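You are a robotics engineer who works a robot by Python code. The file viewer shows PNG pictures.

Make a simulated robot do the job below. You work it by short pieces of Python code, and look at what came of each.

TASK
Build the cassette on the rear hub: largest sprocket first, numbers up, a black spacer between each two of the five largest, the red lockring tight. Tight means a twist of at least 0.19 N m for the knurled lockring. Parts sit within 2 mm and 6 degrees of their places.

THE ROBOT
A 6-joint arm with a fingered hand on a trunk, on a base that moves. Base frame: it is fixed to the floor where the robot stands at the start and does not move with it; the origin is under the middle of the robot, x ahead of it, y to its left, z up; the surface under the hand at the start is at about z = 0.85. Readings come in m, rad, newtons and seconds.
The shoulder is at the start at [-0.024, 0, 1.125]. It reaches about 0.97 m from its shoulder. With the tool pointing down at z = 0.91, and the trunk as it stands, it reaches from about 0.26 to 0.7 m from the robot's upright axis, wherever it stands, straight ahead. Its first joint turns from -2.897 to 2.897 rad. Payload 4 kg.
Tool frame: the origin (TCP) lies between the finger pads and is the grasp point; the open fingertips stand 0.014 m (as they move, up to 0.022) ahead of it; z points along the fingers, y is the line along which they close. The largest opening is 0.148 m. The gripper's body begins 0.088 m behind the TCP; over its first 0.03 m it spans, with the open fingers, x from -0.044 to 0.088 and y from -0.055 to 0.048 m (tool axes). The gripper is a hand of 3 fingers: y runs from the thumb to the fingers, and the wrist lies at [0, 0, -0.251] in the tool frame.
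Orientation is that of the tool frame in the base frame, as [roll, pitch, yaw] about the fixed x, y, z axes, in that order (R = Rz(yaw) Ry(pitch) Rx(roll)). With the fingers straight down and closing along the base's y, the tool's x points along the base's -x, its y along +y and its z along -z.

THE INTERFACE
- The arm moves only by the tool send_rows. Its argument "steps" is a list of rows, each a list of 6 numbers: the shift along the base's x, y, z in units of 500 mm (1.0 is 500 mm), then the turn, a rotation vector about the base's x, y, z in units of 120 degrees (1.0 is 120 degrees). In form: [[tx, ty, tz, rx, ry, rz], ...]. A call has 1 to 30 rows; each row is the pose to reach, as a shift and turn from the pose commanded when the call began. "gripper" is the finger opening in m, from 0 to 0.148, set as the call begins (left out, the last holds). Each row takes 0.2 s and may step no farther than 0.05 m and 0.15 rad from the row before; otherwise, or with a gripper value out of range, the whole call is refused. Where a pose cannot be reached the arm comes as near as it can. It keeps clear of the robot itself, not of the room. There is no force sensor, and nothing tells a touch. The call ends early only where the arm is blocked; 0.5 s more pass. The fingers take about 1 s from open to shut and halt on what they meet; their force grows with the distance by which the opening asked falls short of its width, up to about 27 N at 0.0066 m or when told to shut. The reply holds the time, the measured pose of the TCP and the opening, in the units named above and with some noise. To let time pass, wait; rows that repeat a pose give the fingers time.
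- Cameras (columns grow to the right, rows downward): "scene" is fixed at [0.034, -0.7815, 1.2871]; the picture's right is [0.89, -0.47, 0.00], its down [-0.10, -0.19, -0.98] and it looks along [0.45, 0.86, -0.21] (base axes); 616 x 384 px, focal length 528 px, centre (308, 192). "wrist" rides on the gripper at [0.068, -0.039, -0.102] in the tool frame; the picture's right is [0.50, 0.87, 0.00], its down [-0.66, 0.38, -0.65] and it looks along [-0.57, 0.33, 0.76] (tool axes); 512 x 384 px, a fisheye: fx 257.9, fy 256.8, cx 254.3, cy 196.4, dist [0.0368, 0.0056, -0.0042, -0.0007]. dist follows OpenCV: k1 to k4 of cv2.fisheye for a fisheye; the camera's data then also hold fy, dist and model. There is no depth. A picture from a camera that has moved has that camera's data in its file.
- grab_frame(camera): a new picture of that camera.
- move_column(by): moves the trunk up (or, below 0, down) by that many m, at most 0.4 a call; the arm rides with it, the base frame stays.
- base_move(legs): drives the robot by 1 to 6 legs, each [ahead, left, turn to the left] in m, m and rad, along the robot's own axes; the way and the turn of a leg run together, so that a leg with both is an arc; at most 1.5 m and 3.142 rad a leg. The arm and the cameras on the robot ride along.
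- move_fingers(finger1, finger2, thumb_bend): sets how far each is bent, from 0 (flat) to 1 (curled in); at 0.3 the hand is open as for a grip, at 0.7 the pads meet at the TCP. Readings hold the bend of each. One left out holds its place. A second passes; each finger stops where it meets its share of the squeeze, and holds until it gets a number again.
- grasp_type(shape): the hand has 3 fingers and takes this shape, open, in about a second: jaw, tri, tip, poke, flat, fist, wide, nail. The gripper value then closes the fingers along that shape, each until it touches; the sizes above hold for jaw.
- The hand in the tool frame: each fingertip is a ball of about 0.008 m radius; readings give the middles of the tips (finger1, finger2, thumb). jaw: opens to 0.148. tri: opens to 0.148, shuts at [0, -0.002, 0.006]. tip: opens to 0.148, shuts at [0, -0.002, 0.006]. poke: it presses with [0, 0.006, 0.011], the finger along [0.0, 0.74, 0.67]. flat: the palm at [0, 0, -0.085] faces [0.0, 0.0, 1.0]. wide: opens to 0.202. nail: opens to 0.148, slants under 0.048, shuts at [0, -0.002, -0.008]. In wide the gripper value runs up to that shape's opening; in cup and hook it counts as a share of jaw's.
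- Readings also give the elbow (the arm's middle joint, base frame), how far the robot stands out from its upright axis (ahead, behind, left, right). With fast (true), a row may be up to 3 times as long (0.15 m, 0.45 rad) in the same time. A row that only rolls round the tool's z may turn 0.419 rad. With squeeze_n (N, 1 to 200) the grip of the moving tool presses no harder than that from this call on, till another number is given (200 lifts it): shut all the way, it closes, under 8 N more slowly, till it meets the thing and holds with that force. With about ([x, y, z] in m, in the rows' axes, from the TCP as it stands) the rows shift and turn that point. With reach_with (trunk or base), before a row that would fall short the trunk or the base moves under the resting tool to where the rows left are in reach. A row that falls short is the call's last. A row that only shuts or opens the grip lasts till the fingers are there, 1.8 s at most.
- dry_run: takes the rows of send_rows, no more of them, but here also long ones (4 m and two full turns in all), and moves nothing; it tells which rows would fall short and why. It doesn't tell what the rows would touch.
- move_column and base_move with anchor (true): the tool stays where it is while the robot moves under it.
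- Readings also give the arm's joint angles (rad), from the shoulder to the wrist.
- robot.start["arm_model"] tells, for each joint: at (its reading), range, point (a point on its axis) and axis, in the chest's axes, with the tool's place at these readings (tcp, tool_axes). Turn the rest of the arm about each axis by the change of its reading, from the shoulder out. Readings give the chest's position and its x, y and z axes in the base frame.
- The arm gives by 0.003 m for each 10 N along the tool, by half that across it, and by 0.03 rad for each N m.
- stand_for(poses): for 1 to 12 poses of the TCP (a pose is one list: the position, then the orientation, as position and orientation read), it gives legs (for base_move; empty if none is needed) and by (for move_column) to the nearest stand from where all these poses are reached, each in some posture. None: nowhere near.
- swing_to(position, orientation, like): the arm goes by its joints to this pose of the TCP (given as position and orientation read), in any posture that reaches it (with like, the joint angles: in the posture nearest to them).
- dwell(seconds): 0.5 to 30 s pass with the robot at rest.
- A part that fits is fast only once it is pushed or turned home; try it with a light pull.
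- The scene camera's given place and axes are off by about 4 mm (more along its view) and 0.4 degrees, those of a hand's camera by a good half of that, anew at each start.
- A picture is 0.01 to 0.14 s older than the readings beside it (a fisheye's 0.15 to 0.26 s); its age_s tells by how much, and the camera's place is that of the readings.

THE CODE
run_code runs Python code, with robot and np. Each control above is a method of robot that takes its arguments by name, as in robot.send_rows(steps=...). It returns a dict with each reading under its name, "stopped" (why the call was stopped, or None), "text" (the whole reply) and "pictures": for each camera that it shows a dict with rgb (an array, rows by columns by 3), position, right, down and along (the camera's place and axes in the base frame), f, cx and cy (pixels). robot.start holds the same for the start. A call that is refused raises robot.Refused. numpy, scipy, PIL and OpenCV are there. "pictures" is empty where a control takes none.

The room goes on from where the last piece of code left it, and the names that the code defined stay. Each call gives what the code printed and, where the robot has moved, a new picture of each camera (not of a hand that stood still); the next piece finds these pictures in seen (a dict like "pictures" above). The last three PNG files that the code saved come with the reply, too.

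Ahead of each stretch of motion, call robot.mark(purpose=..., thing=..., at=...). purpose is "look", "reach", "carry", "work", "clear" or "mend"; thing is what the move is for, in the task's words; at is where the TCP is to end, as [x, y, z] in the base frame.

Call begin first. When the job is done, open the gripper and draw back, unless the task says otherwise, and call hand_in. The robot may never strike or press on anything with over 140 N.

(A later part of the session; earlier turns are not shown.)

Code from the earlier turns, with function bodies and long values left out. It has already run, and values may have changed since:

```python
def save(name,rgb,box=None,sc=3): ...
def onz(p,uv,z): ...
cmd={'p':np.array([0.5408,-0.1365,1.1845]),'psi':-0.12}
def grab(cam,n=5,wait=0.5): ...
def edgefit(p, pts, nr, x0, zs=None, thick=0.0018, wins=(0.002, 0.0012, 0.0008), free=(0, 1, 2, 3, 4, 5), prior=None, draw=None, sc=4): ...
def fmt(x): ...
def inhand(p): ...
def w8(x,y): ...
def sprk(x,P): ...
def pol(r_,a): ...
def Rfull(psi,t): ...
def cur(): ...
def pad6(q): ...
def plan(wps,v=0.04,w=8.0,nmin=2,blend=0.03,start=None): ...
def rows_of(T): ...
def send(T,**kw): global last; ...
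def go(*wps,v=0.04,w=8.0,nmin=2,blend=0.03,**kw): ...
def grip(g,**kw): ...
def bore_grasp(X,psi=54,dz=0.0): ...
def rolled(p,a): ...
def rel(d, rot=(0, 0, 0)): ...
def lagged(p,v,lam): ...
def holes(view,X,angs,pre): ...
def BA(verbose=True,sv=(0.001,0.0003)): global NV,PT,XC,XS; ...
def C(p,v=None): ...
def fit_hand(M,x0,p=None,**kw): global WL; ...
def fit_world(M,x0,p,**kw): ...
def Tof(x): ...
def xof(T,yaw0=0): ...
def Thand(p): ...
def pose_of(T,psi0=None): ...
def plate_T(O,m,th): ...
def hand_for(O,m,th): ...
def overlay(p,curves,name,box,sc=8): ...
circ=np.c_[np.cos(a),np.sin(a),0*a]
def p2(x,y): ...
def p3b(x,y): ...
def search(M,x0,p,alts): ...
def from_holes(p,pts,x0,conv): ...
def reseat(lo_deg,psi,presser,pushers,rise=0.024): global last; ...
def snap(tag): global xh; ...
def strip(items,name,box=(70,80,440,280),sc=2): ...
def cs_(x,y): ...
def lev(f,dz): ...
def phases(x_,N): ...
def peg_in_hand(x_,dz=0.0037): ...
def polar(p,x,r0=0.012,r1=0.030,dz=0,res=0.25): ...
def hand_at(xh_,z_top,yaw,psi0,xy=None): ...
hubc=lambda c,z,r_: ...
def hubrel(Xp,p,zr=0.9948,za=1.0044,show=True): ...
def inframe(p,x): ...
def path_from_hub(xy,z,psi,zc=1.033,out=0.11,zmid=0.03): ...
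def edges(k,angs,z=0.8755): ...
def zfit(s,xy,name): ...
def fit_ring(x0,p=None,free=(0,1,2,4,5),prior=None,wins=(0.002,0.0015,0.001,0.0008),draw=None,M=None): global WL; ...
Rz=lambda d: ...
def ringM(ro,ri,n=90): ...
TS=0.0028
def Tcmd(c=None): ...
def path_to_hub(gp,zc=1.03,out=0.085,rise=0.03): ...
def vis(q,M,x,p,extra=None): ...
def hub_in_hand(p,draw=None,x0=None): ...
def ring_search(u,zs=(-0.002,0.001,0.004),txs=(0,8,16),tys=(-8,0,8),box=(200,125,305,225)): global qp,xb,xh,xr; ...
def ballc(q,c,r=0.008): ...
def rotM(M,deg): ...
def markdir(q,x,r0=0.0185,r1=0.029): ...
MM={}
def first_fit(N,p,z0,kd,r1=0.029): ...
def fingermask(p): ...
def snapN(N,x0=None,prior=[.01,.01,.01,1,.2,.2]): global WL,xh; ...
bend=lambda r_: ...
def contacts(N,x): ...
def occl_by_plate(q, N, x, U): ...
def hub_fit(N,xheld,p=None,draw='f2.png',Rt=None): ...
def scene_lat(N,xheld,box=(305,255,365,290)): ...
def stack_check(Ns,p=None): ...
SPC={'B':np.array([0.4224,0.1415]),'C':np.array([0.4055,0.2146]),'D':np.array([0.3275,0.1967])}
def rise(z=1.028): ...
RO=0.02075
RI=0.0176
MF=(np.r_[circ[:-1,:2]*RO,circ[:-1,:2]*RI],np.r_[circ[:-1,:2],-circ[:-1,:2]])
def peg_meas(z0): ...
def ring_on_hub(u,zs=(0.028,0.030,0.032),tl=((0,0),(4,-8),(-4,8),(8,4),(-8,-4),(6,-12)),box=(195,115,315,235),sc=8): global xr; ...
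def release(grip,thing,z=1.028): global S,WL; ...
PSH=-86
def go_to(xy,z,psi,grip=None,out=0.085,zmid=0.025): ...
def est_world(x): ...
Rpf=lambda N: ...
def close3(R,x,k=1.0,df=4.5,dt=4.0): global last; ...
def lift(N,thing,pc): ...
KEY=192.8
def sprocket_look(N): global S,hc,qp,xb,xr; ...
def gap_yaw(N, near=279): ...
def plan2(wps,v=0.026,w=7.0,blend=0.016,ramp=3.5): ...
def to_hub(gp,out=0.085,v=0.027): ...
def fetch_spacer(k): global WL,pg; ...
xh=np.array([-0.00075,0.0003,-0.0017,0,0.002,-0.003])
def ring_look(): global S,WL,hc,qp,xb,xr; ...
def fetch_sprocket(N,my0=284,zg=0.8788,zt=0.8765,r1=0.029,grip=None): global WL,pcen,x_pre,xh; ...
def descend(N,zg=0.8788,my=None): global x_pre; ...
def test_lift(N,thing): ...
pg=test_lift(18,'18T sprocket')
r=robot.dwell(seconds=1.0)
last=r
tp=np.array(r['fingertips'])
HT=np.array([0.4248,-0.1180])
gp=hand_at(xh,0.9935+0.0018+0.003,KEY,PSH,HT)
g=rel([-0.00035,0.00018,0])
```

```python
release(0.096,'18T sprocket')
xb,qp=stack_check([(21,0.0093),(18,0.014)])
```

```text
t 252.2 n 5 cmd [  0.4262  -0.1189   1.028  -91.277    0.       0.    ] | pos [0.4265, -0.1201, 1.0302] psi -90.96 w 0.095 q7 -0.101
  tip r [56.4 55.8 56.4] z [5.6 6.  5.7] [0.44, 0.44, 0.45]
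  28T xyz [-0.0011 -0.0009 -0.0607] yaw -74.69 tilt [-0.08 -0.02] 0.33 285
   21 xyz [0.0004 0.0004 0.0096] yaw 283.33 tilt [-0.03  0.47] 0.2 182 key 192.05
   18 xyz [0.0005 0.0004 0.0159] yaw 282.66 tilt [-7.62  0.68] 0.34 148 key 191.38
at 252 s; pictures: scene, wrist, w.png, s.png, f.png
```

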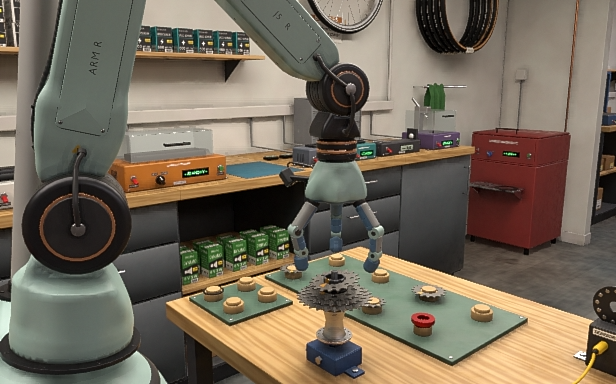

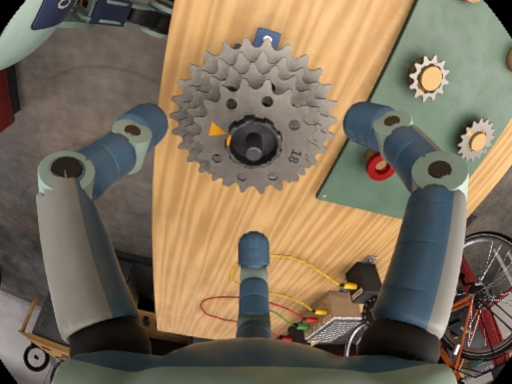

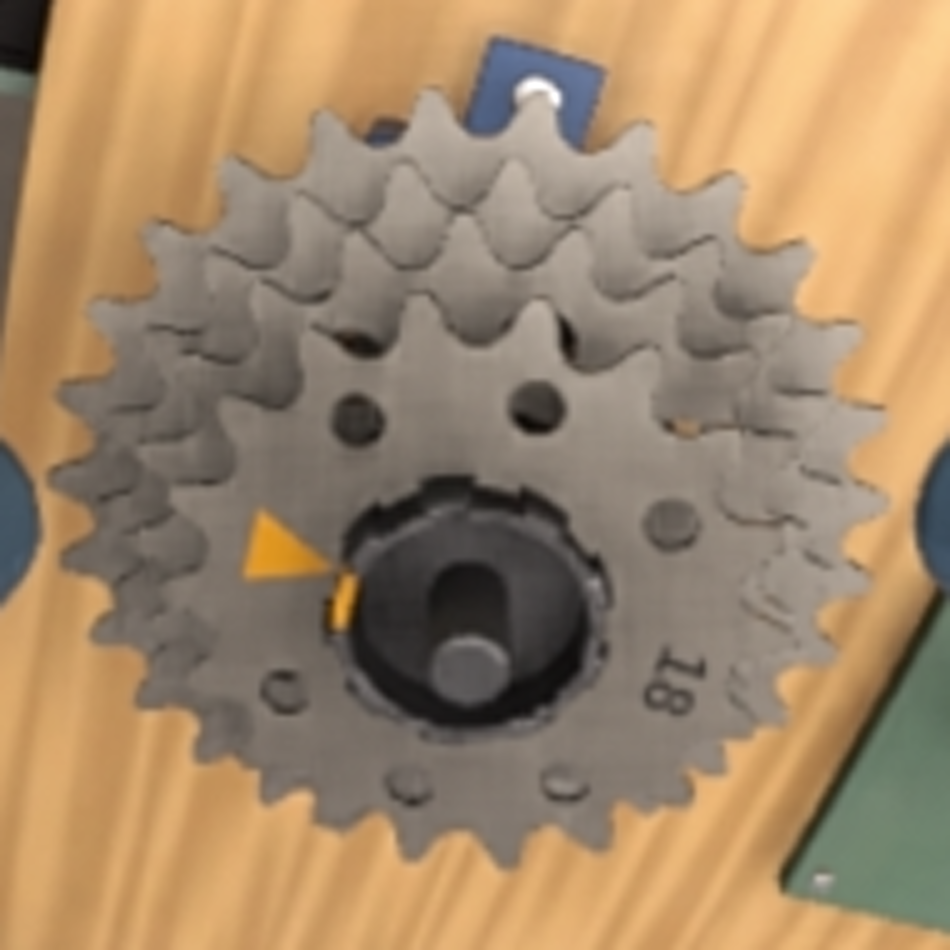

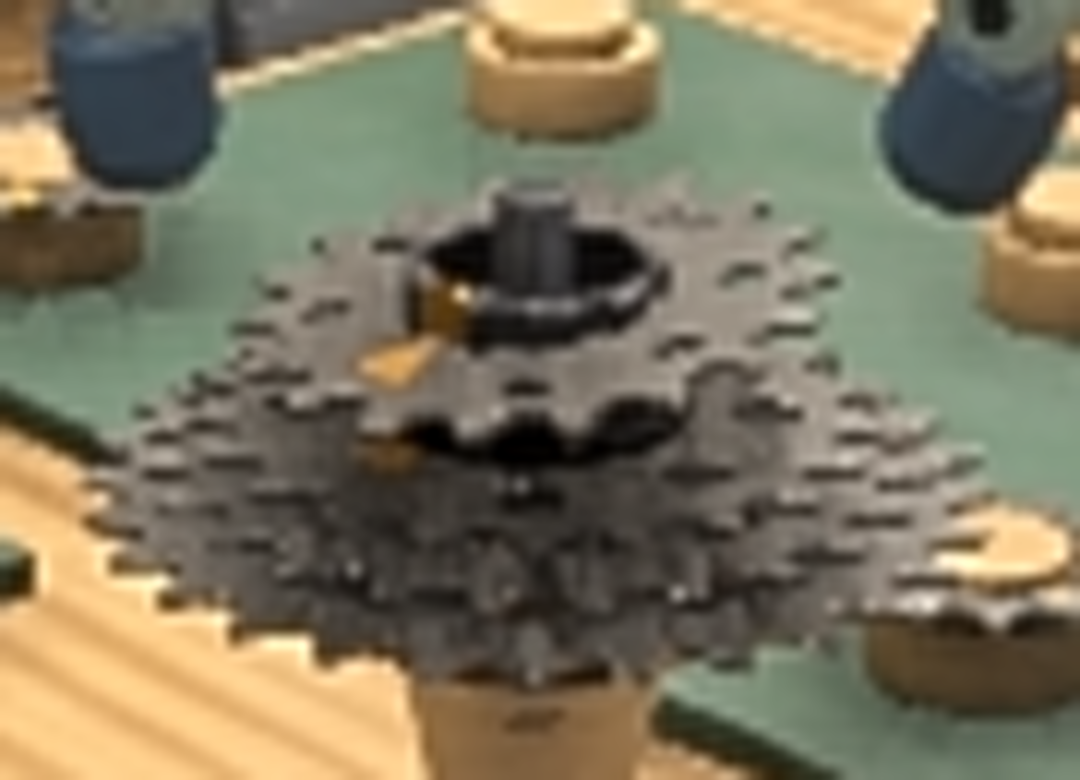

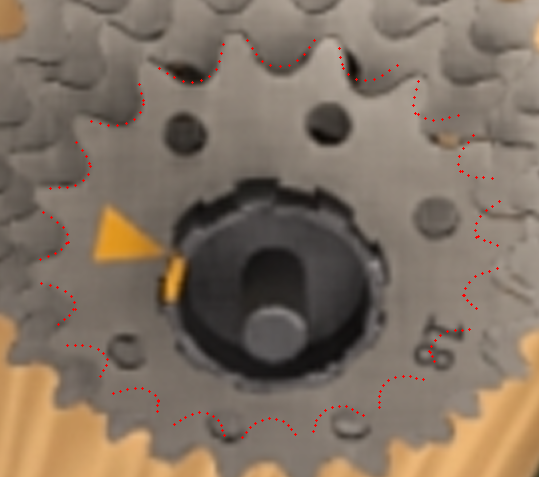

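```python
y0=np.array([0,0,0.027,np.radians(KEY-cmd['psi']),np.radians(7),0])
y,e,n=edgefit(qp,*MM[18],y0,wins=(0.002,0.0012,0.0008),prior=[.001,.001,.003,.05,.05,.05],draw='f.png'); print(fmt(y),e,n)
g=np.r_[0.4250,-0.1183,1.0042,cmd['psi'],0,0]
robot.mark(purpose='mend',thing='18T sprocket',at=[float(v) for v in g[:3]])
send([g+[0,0,z,0,0,0] for z in (0.022,0.017,0.012,0.007,0.004,0.002,0.0005,0,0)],gripper=0.045,squeeze_n=200)
WL=grab('wrist',4,0); save('w.png',WL['rgb'],(160,30,350,230),5)
S=grab('scene',6,0); save('s.png',S['rgb'],(290,255,380,320),12)
```

```text
xyz [0.0003 0.     0.0252] yaw 282.62 tilt [8.15 0.13] 0.23172280592634875 196
t 254.1 n 9 cmd [  0.425   -0.1183   1.0042 -91.277    0.       0.    ] | pos [0.4274, -0.1185, 1.0054] psi -90.96 w 0.0453 q7 -0.098
  tip r [30.  29.5 29.9] z [5.7 5.2 5.6] [0.58, 0.58, 0.58]
at 254 s; pictures: scene, wrist, f.png, w.png, s.png
```

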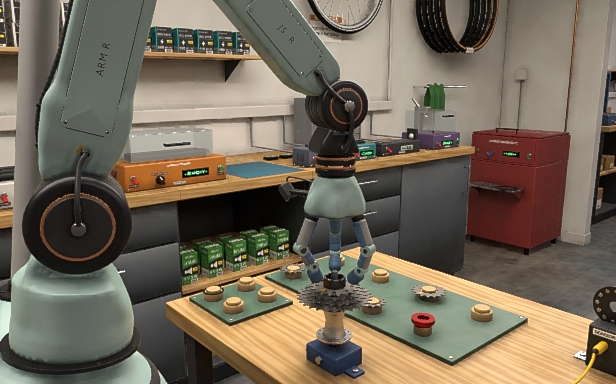

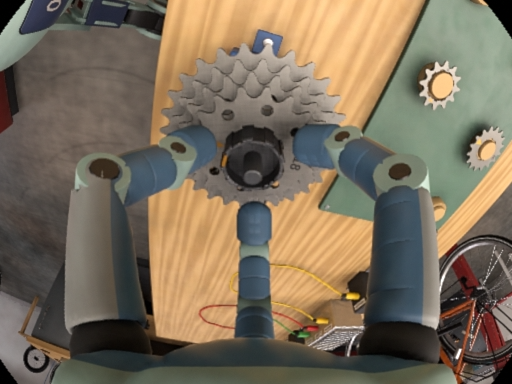

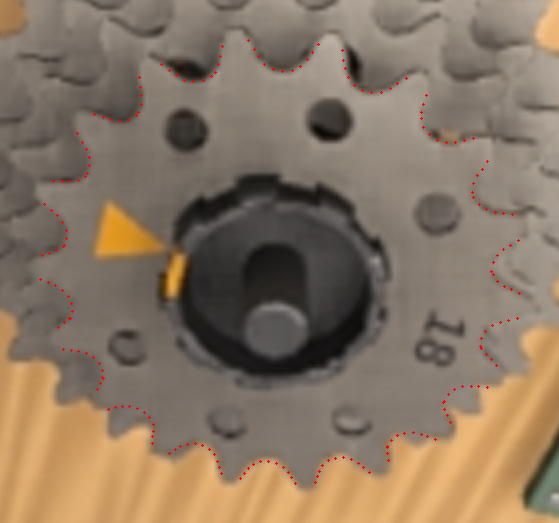

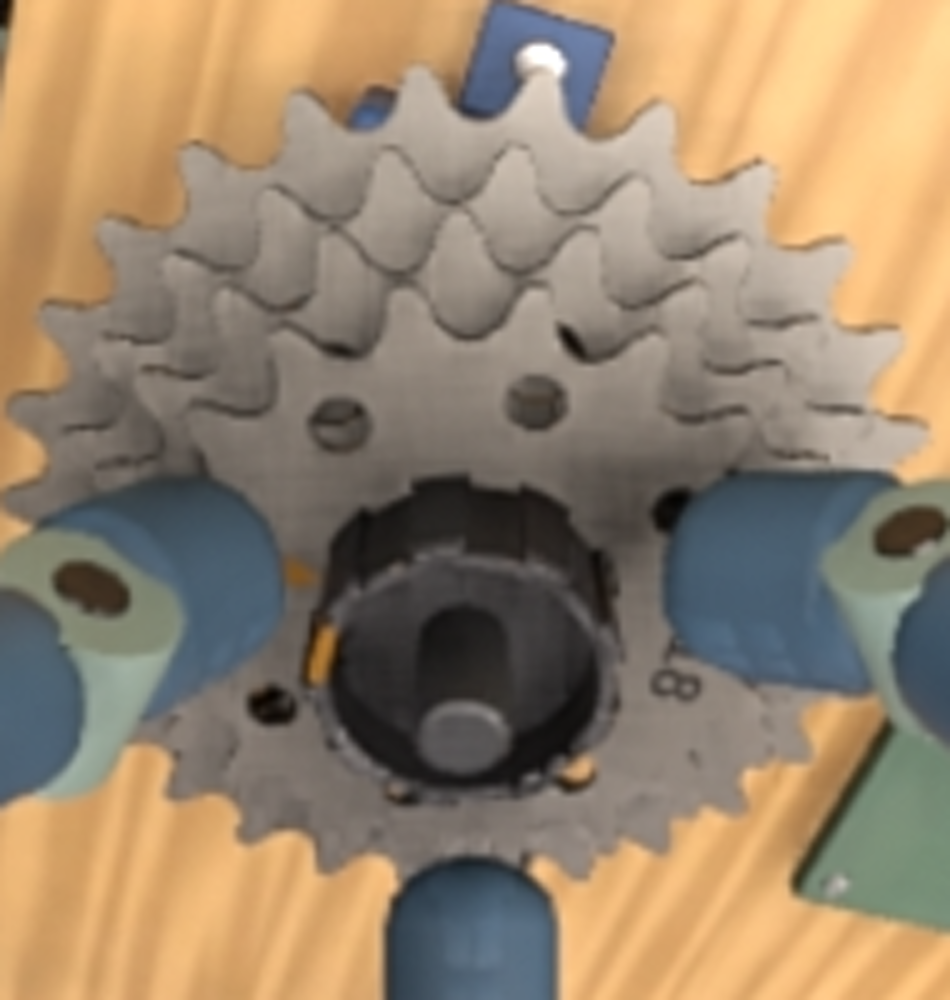

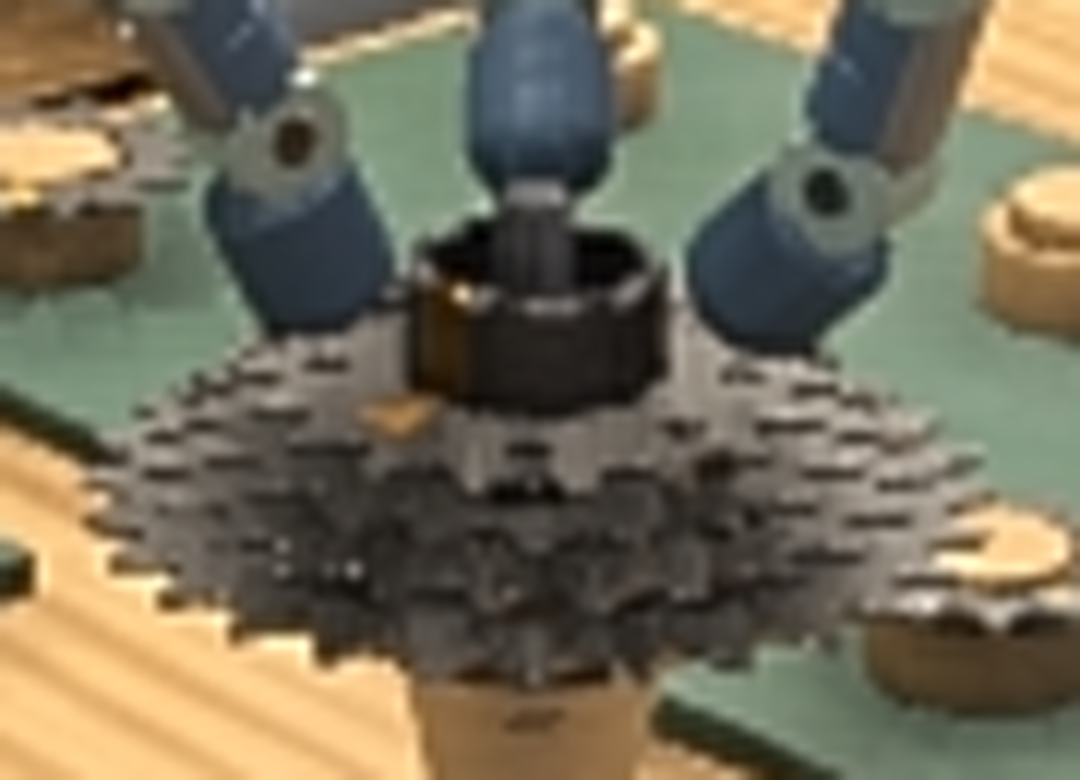

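```python
xb,qp=stack_check([(18,0.014)])
def fetch_spacer(k,zg=0.8775):
    global WL,pg
    robot.mark(purpose='reach',thing='black spacer',at=[float(SPC[k][0]),float(SPC[k][1]),zg])
    T=plan(path_from_hub(SPC[k],0.897,cmd['psi'],zc=1.028,out=0.085,zmid=0.025),v=0.04,blend=0.016); print(T[:3,:3].round(3))
    send(list(T)+[T[-1],T[-1]],gripper=0.056,squeeze_n=200)
    WL=grab('wrist',4,0); pg=peg_meas(-0.0185)
    w=est_world(pg); print('  peg world',w.round(4)); 
    g=np.r_[w[:2],zg,cmd['psi'],0,0]
    send([g+[0,0,dz,0,0,0] for dz in (0.013,0.006,0.002,0,0,0)],squeeze_n=4)
    WL=grab('wrist',4,0); pg=peg_meas(0.001)
    save('w.png',WL['rgb'],(170,100,340,260),6)
fetch_spacer('D')
```

```text
28T xyz [-0.0001 -0.0008 -0.0398] yaw -74.61 tilt [-0.22  0.44] 0.3 238
   18 xyz [0.0002 0.0004 0.0148] yaw 283.23 tilt [ 0.07 -0.32] 0.18 124 key 191.96
[[ 0.426 -0.118  1.015]
 [ 0.419 -0.096  1.027]
 [ 0.408 -0.059  1.027]]
t 257.0 n 14 cmd [  0.3275   0.1967   0.897  -91.277    0.       0.    ] | pos [0.3291, 0.1958, 0.8982] psi -90.96 w 0.0566 q7 1.084
  tip r [35.  35.1 36. ] z [5.8 6.1 6.3] [0.55, 0.55, 0.55]
  peg in hand [-1.49  0.44] z -17.16 13.98 0.09
  peg world [0.3284 0.1977 0.8801]
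t 258.3 n 6 cmd [  0.3284   0.1977   0.8775 -91.277    0.       0.    ] | pos [0.3289, 0.1959, 0.878] psi -90.96 w 0.0566 q7 1.107
  tip r [35.  35.1 36. ] z [5.8 6.1 6.3] [0.55, 0.55, 0.55]
  peg in hand [-0.96 -0.69] z 1.8 13.98 0.09
at 258 s; pictures: scene, wrist, f.png, w.png
```

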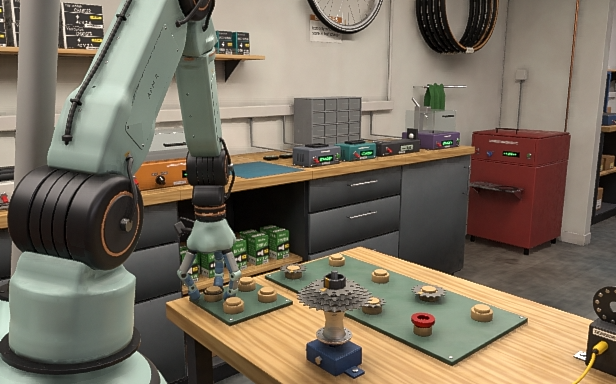

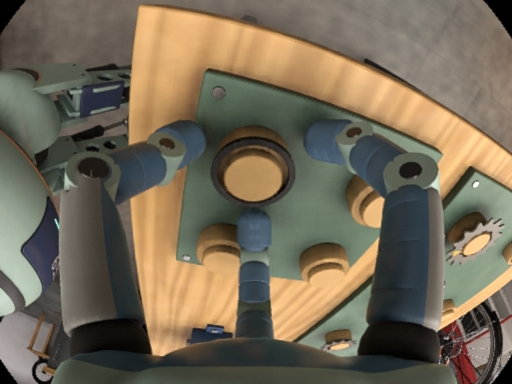

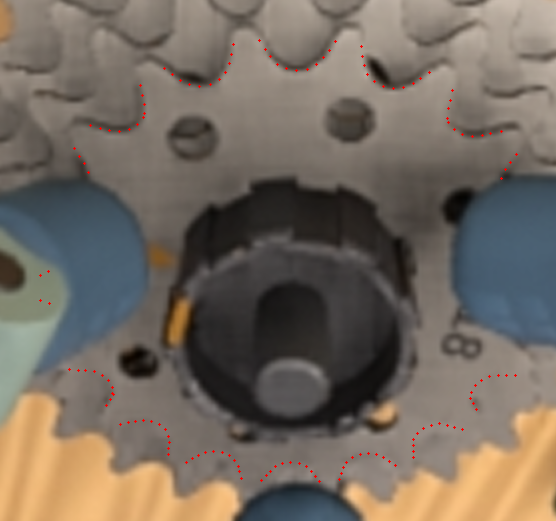

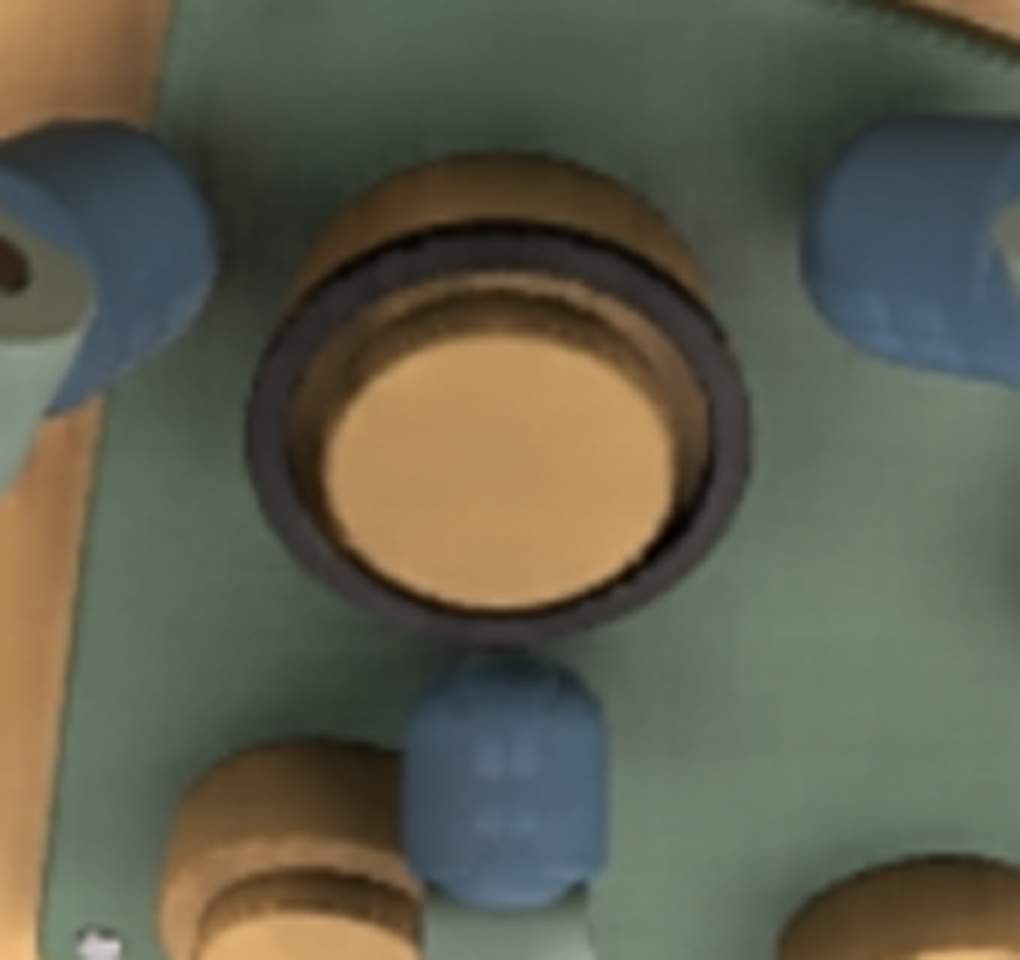

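```python
close3(20.75,pg,0.6,df=5.2,dt=5.4)
WL=grab('wrist',4,0); pg=peg_meas(0.0015)
x_pre=fit_ring([0,0,pg[2]-0.0029,0,0,0],WL,wins=(0.002,0.0015,0.001),free=(0,1))
g=cur(); robot.mark(purpose='carry',thing='black spacer',at=[float(HT[0]),float(HT[1]),0.997])
send([g]+[g+[0,0,z,0,0,0] for z in (0.0015,0.004,0.008,0.012,0.012)])
x=fit_ring(x_pre,draw='f.png',wins=(0.002,0.0015,0.001),prior=[.01,.01,.003,1,.1,.1])
x2=fit_ring(x_pre,WL,wins=(0.002,0.0015,0.001),free=(0,1))
save('w.png',WL['rgb'],(170,100,340,260),6)
```

```text
t 259.6 asked [26.2 25.2 26.6] tip r [28.5 29.4 26.6] [0.59, 0.59, 0.6]
  peg in hand [-0.82 -0.39] z 2.15 13.98 0.09
  ring in hand xyz [-0.0007  0.0007 -0.0008] yaw 0.00 tilt [0. 0.] 0.3 131
t 261.4 n 6 cmd [  0.3284   0.1977   0.8895 -91.277    0.       0.    ] | pos [0.3294, 0.1971, 0.8902] psi -90.96 w 0.0306 q7 1.087
  tip r [25.7 26.9 26.4] z [6.6 6.1 5.6] [0.6, 0.6, 0.6]
  ring in hand xyz [ 0.0043  0.004  -0.0065] yaw 0.00 tilt [ 6.75 -7.95] 0.38 119
  ring in hand xyz [ 0.0004  0.0021 -0.0008] yaw 0.00 tilt [0. 0.] 0.67 117
at 261 s; pictures: scene, wrist, f.png, w.png
```

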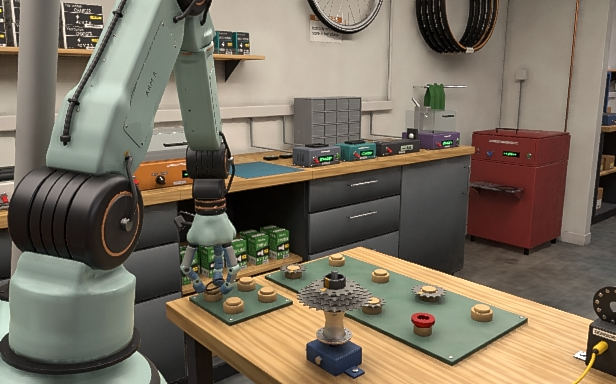

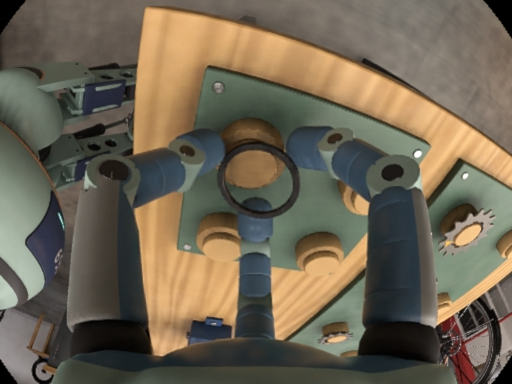

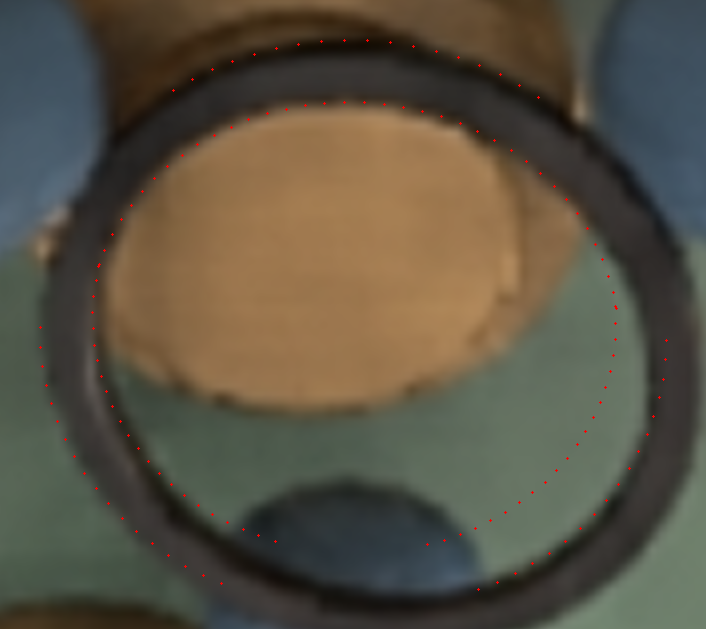

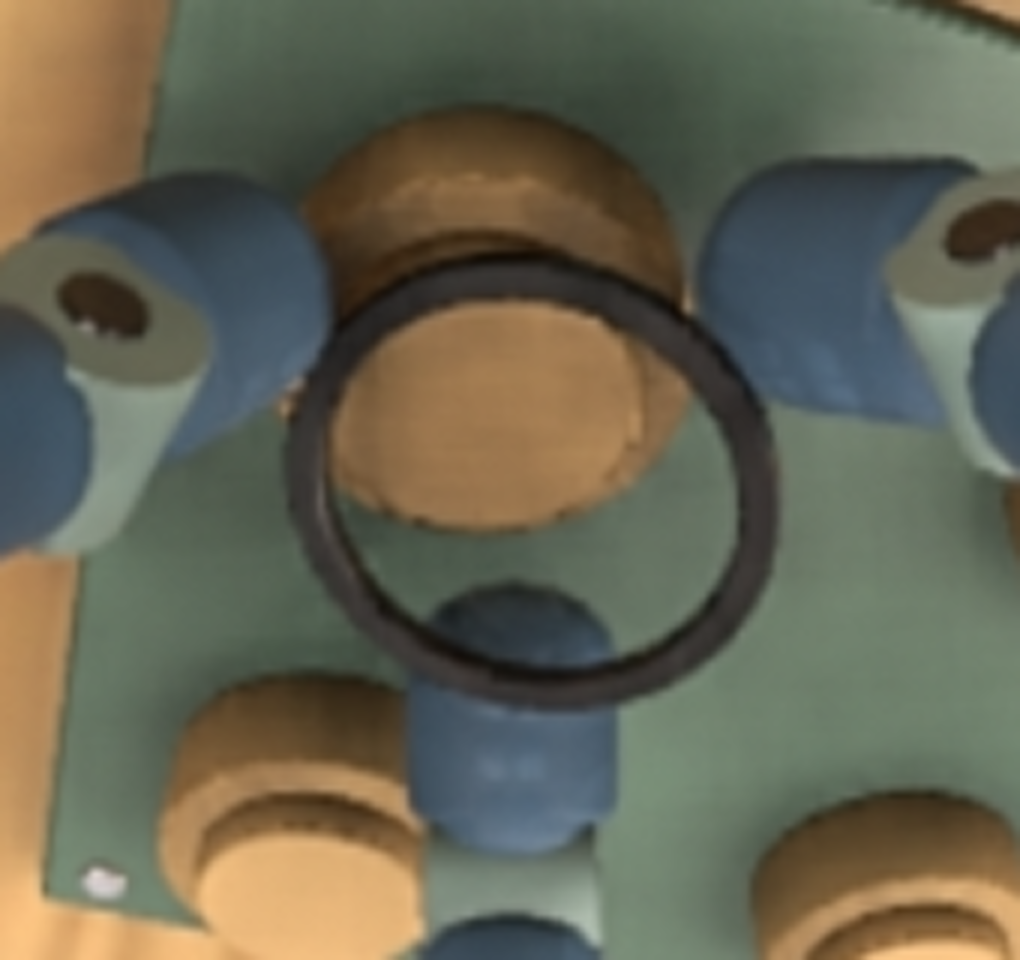

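```python
import time
WL=grab('wrist',4,0); save('w.png',WL['rgb'],(170,100,340,260),6)
save('wfull.png',WL['rgb'],None,2)
S=grab('scene',6,0); save('s.png',S['rgb'],None,2)
```

```text
at 261 s; pictures: w.png, wfull.png, s.png
```

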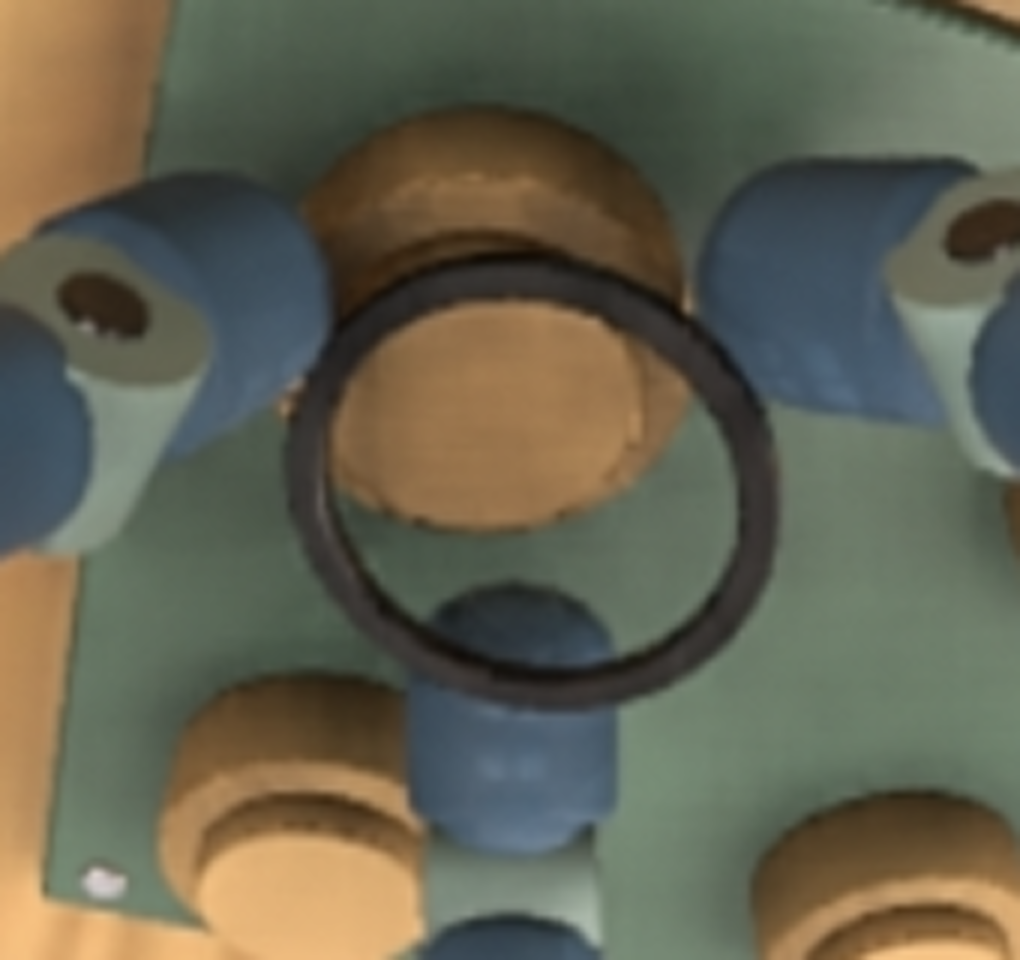

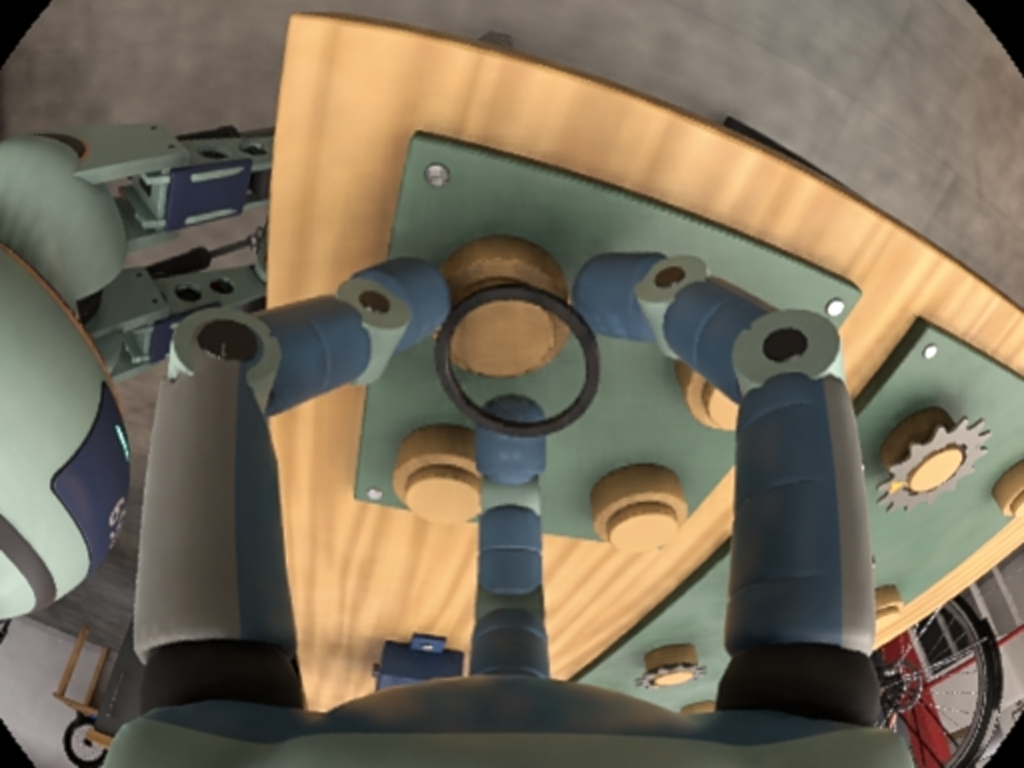

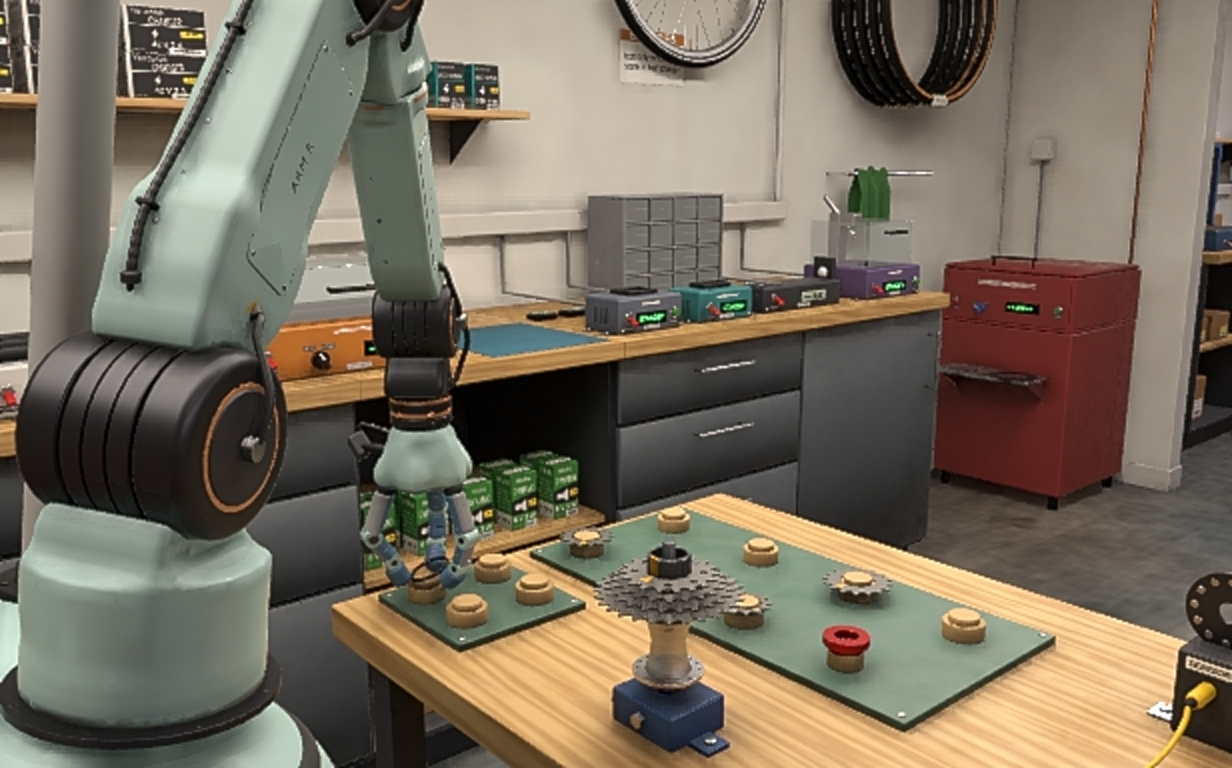

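```python
q=inhand(WL); print('cam',q['position'])
res=[]
for z in (-0.002,0.001,0.003,0.005,0.007):
  for td in (0,30,60,90):
    for tm in (8,16,24):
        # high side toward td
        ax=np.array([np.sin(np.radians(td)),-np.cos(np.radians(td))])*np.radians(tm)
        x0=np.r_[onz(q,np.array([258.3,179.5]),z),0,ax]
        try:
            x,e,n=edgefit(q,*MF,x0,thick=TS,wins=(0.002,0.0015,0.001,0.0008),free=(0,1,2,4,5)); res.append((e,n,x))
        except Exception as ex: pass
res.sort(key=lambda b:b[0])
for b in res[:8]: print(round(b[0],3),b[1],fmt(b[2]))
x=res[0][2]
overlay(q,[(sprk(x,circ*RO),(255,0,0)),(sprk(x,circ*RI),(255,0,0)),(sprk(x,circ*RO-[0,0,TS]),(0,255,0)),(sprk(x,circ*RI-[0,0,TS]),(0,255,0))],'o.png',np.array([200,125,320,235]),9)
tp=np.array(last['fingertips'])*[-1,1,-1]; T=np.linalg.inv(Tof(x)); P=(tp@T[:3,:3].T+T[:3,3])*1e3
print(np.hypot(P[:,0],P[:,1]).round(1),P[:,2].round(1), tp*1e3)
save('s.png',S['rgb'],(180,260,250,310),14)
```

```text
cam [-0.06708778 -0.03815294  0.10136111]
0.117 178 xyz [0.     0.0021 0.0019] yaw 0.00 tilt [16.53 -2.58]
0.117 178 xyz [0.     0.0021 0.0019] yaw 0.00 tilt [16.53 -2.58]
0.118 178 xyz [0.     0.0021 0.0019] yaw 0.00 tilt [16.53 -2.58]
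0.118 178 xyz [0.     0.0021 0.0019] yaw 0.00 tilt [16.53 -2.58]
0.118 178 xyz [0.     0.0021 0.0019] yaw 0.00 tilt [16.53 -2.58]
0.118 178 xyz [0.     0.0021 0.0019] yaw 0.00 tilt [16.53 -2.58]
0.118 178 xyz [0.     0.0021 0.0019] yaw 0.00 tilt [16.53 -2.58]
0.118 178 xyz [0.     0.0021 0.0019] yaw 0.00 tilt [16.53 -2.58]
[24.2 24.2 29.4] [-10.  -12.1   0.9] [[-22.6  12.2  -6.6]
 [ 22.9  14.1  -6.1]
 [  0.1 -26.4  -5.6]]
at 261 s; pictures: o.png, s.png
```

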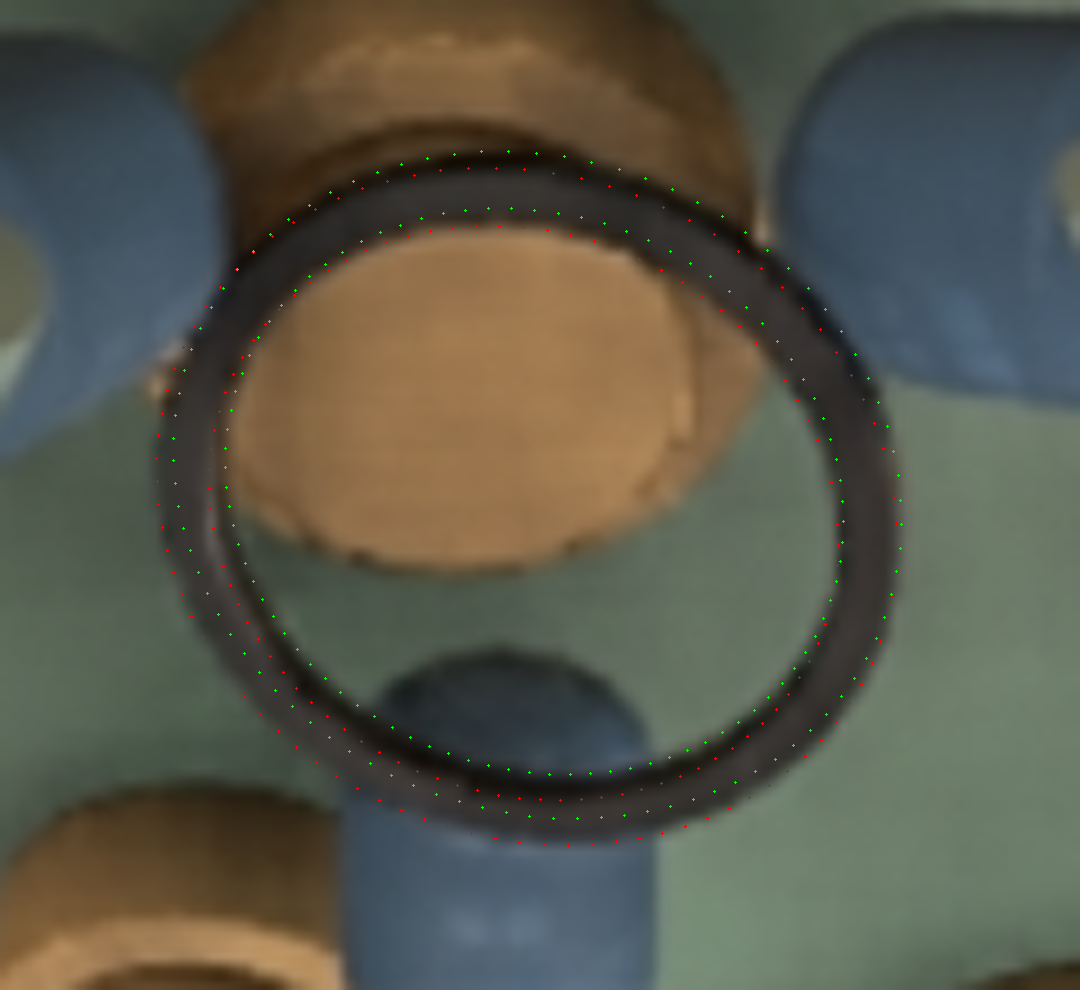

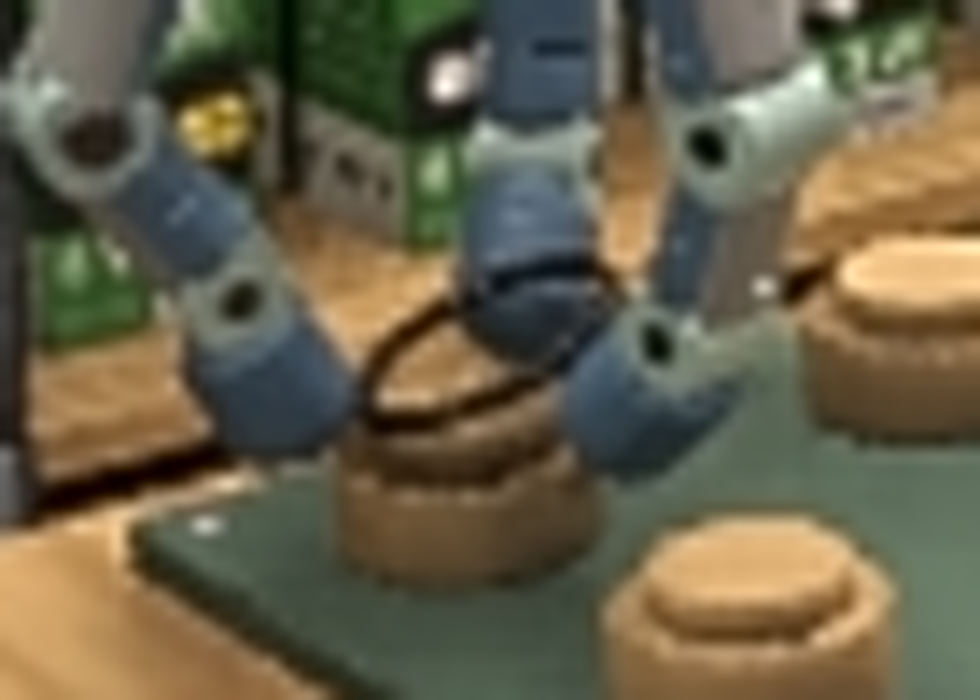

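```python
pg=peg_meas(-0.010)
c=cur(); base=rel([pg[0],pg[1],0]) if np.linalg.norm(pg[:2])<0.002 else c
sh=rel([pg[0],pg[1]-0.001,0]) if np.linalg.norm(pg[:2])<0.002 else rel([0,-0.001,0])
print(base,sh)
robot.mark(purpose='mend',thing='black spacer',at=[float(base[0]),float(base[1]),0.8803])
def Z(p,z): p=np.array(p,float).copy(); p[2]=z; return p
send([Z(sh,0.8878),Z(sh,0.8864),Z(sh,0.8862)])
send([Z(sh,0.8862),Z(base,0.885),Z(base,0.8825),Z(base,0.8808),Z(base,0.8803),Z(base,0.8803)],gripper=0.048,squeeze_n=4)
WL=grab('wrist',4,0); pg=peg_meas(-0.001)
save('w.png',WL['rgb'],(170,100,340,260),6)
```

```text
peg in hand [2.67 0.25] z -20.05 13.92 0.35
[  0.3284165    0.19771856   0.8895     -91.27704318   0.
   0.        ] [  0.32741675   0.19774084   0.8895     -91.27704318   0.
   0.        ]
t 262.1 n 3 cmd [  0.3274   0.1977   0.8862 -91.277    0.       0.    ] | pos [0.3291, 0.1986, 0.8868] psi -90.96 w 0.0308 q7 1.096
  tip r [25.7 26.9 26.7] z [6.6 6.1 5.8] [0.6, 0.6, 0.6]
t 263.7 n 6 cmd [  0.3284   0.1977   0.8803 -91.277    0.       0.    ] | pos [0.3289, 0.1989, 0.881] psi -90.96 w 0.048 q7 1.103
  tip r [31.9 31.3 32.2] z [5.7 5.7 5.3] [0.57, 0.57, 0.57]
  peg in hand [ 0.32 -1.22] z -1.13 13.98 0.08
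at 264 s; pictures: scene, wrist, w.png
```

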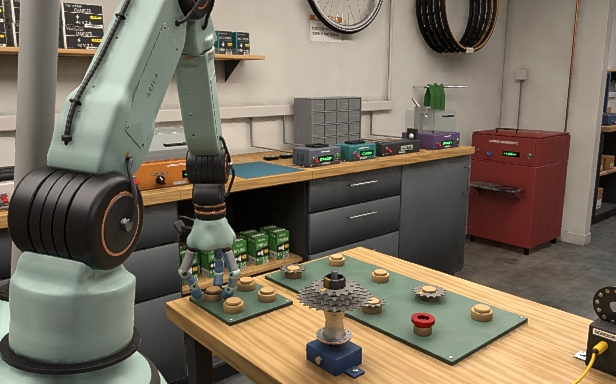

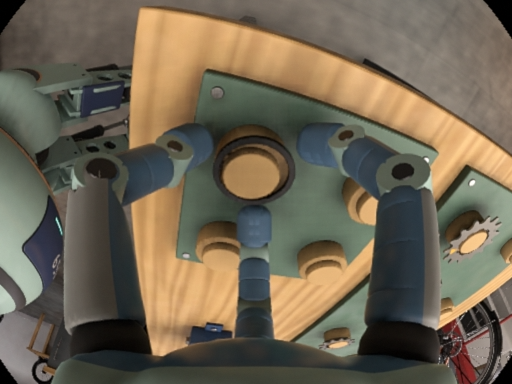

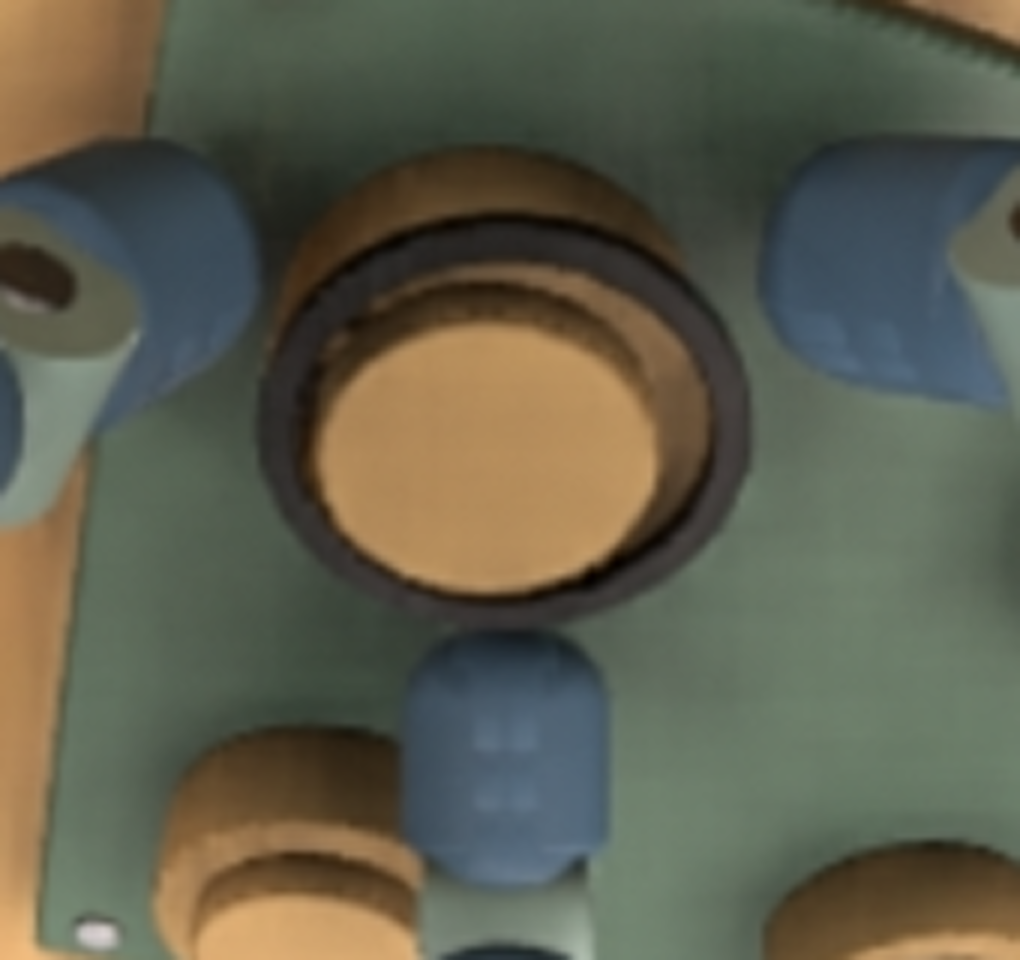

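```python
q=inhand(WL)
for z in (-0.003,-0.005):
    x0=np.r_[onz(q,np.array([254.,170.5]),z),0,0,0]
    x,e,n=edgefit(q,*MF,x0,thick=TS,wins=(0.0015,0.001,0.0008),free=(0,1,2,4,5),draw='f.png',sc=9); print(fmt(x),e,n)
    x,e,n=edgefit(q,*MF,x0,thick=TS,wins=(0.0015,0.001,0.0008),free=(0,1,2)); print(fmt(x),e,n)
xh=x
print(last['fingertips'])
```

```text
xyz [-0.0029 -0.0015 -0.0041] yaw 0.00 tilt [  6.74 -14.48] 0.46654775422394146 175
xyz [-0.0009 -0.0003 -0.0031] yaw 0.00 tilt [0. 0.] 0.1527735439717936 176
xyz [-0.0008 -0.0002 -0.0033] yaw 0.00 tilt [-0.25 -0.83] 0.16967562919987067 176
xyz [-0.0009 -0.0003 -0.0031] yaw 0.00 tilt [0. 0.] 0.15282485753696035 176
[[0.0273, 0.0165, 0.0057], [-0.0269, 0.0161, 0.0057], [-0.0002, -0.0322, 0.0053]]
at 264 s; pictures: f.png
```

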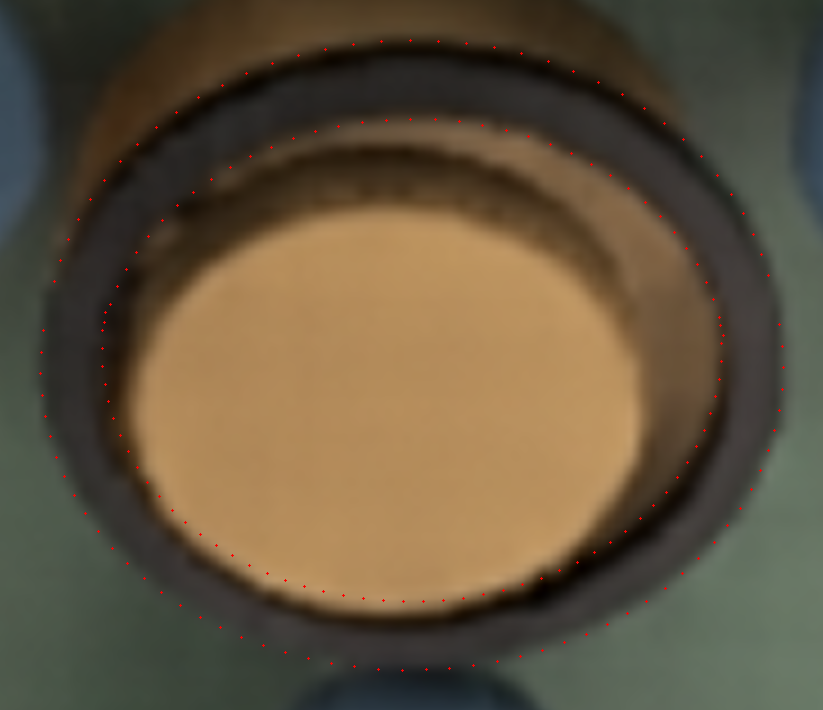

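```python
robot.mark(purpose='mend',thing='black spacer',at=[float(v) for v in cur()[:3]])
close3(20.75,xh,0.6,df=6.2,dt=6.4)
WL=grab('wrist',4,0); q=inhand(WL)
x,e,n=edgefit(q,*MF,xh,thick=TS,wins=(0.0015,0.001,0.0008),free=(0,1,2,4,5),draw='f.png',sc=9); print(fmt(x),e,n)
save('w.png',WL['rgb'],(170,100,340,260),6)
```

```text
t 264.7 asked [27.3 26.4 27.3] tip r [29.2 27.8 28.3] [0.59, 0.59, 0.59]
xyz [-0.0013 -0.0002 -0.0026] yaw 0.00 tilt [-0.52 -1.62] 0.27686474503581715 176
at 265 s; pictures: scene, wrist, f.png, w.png
```

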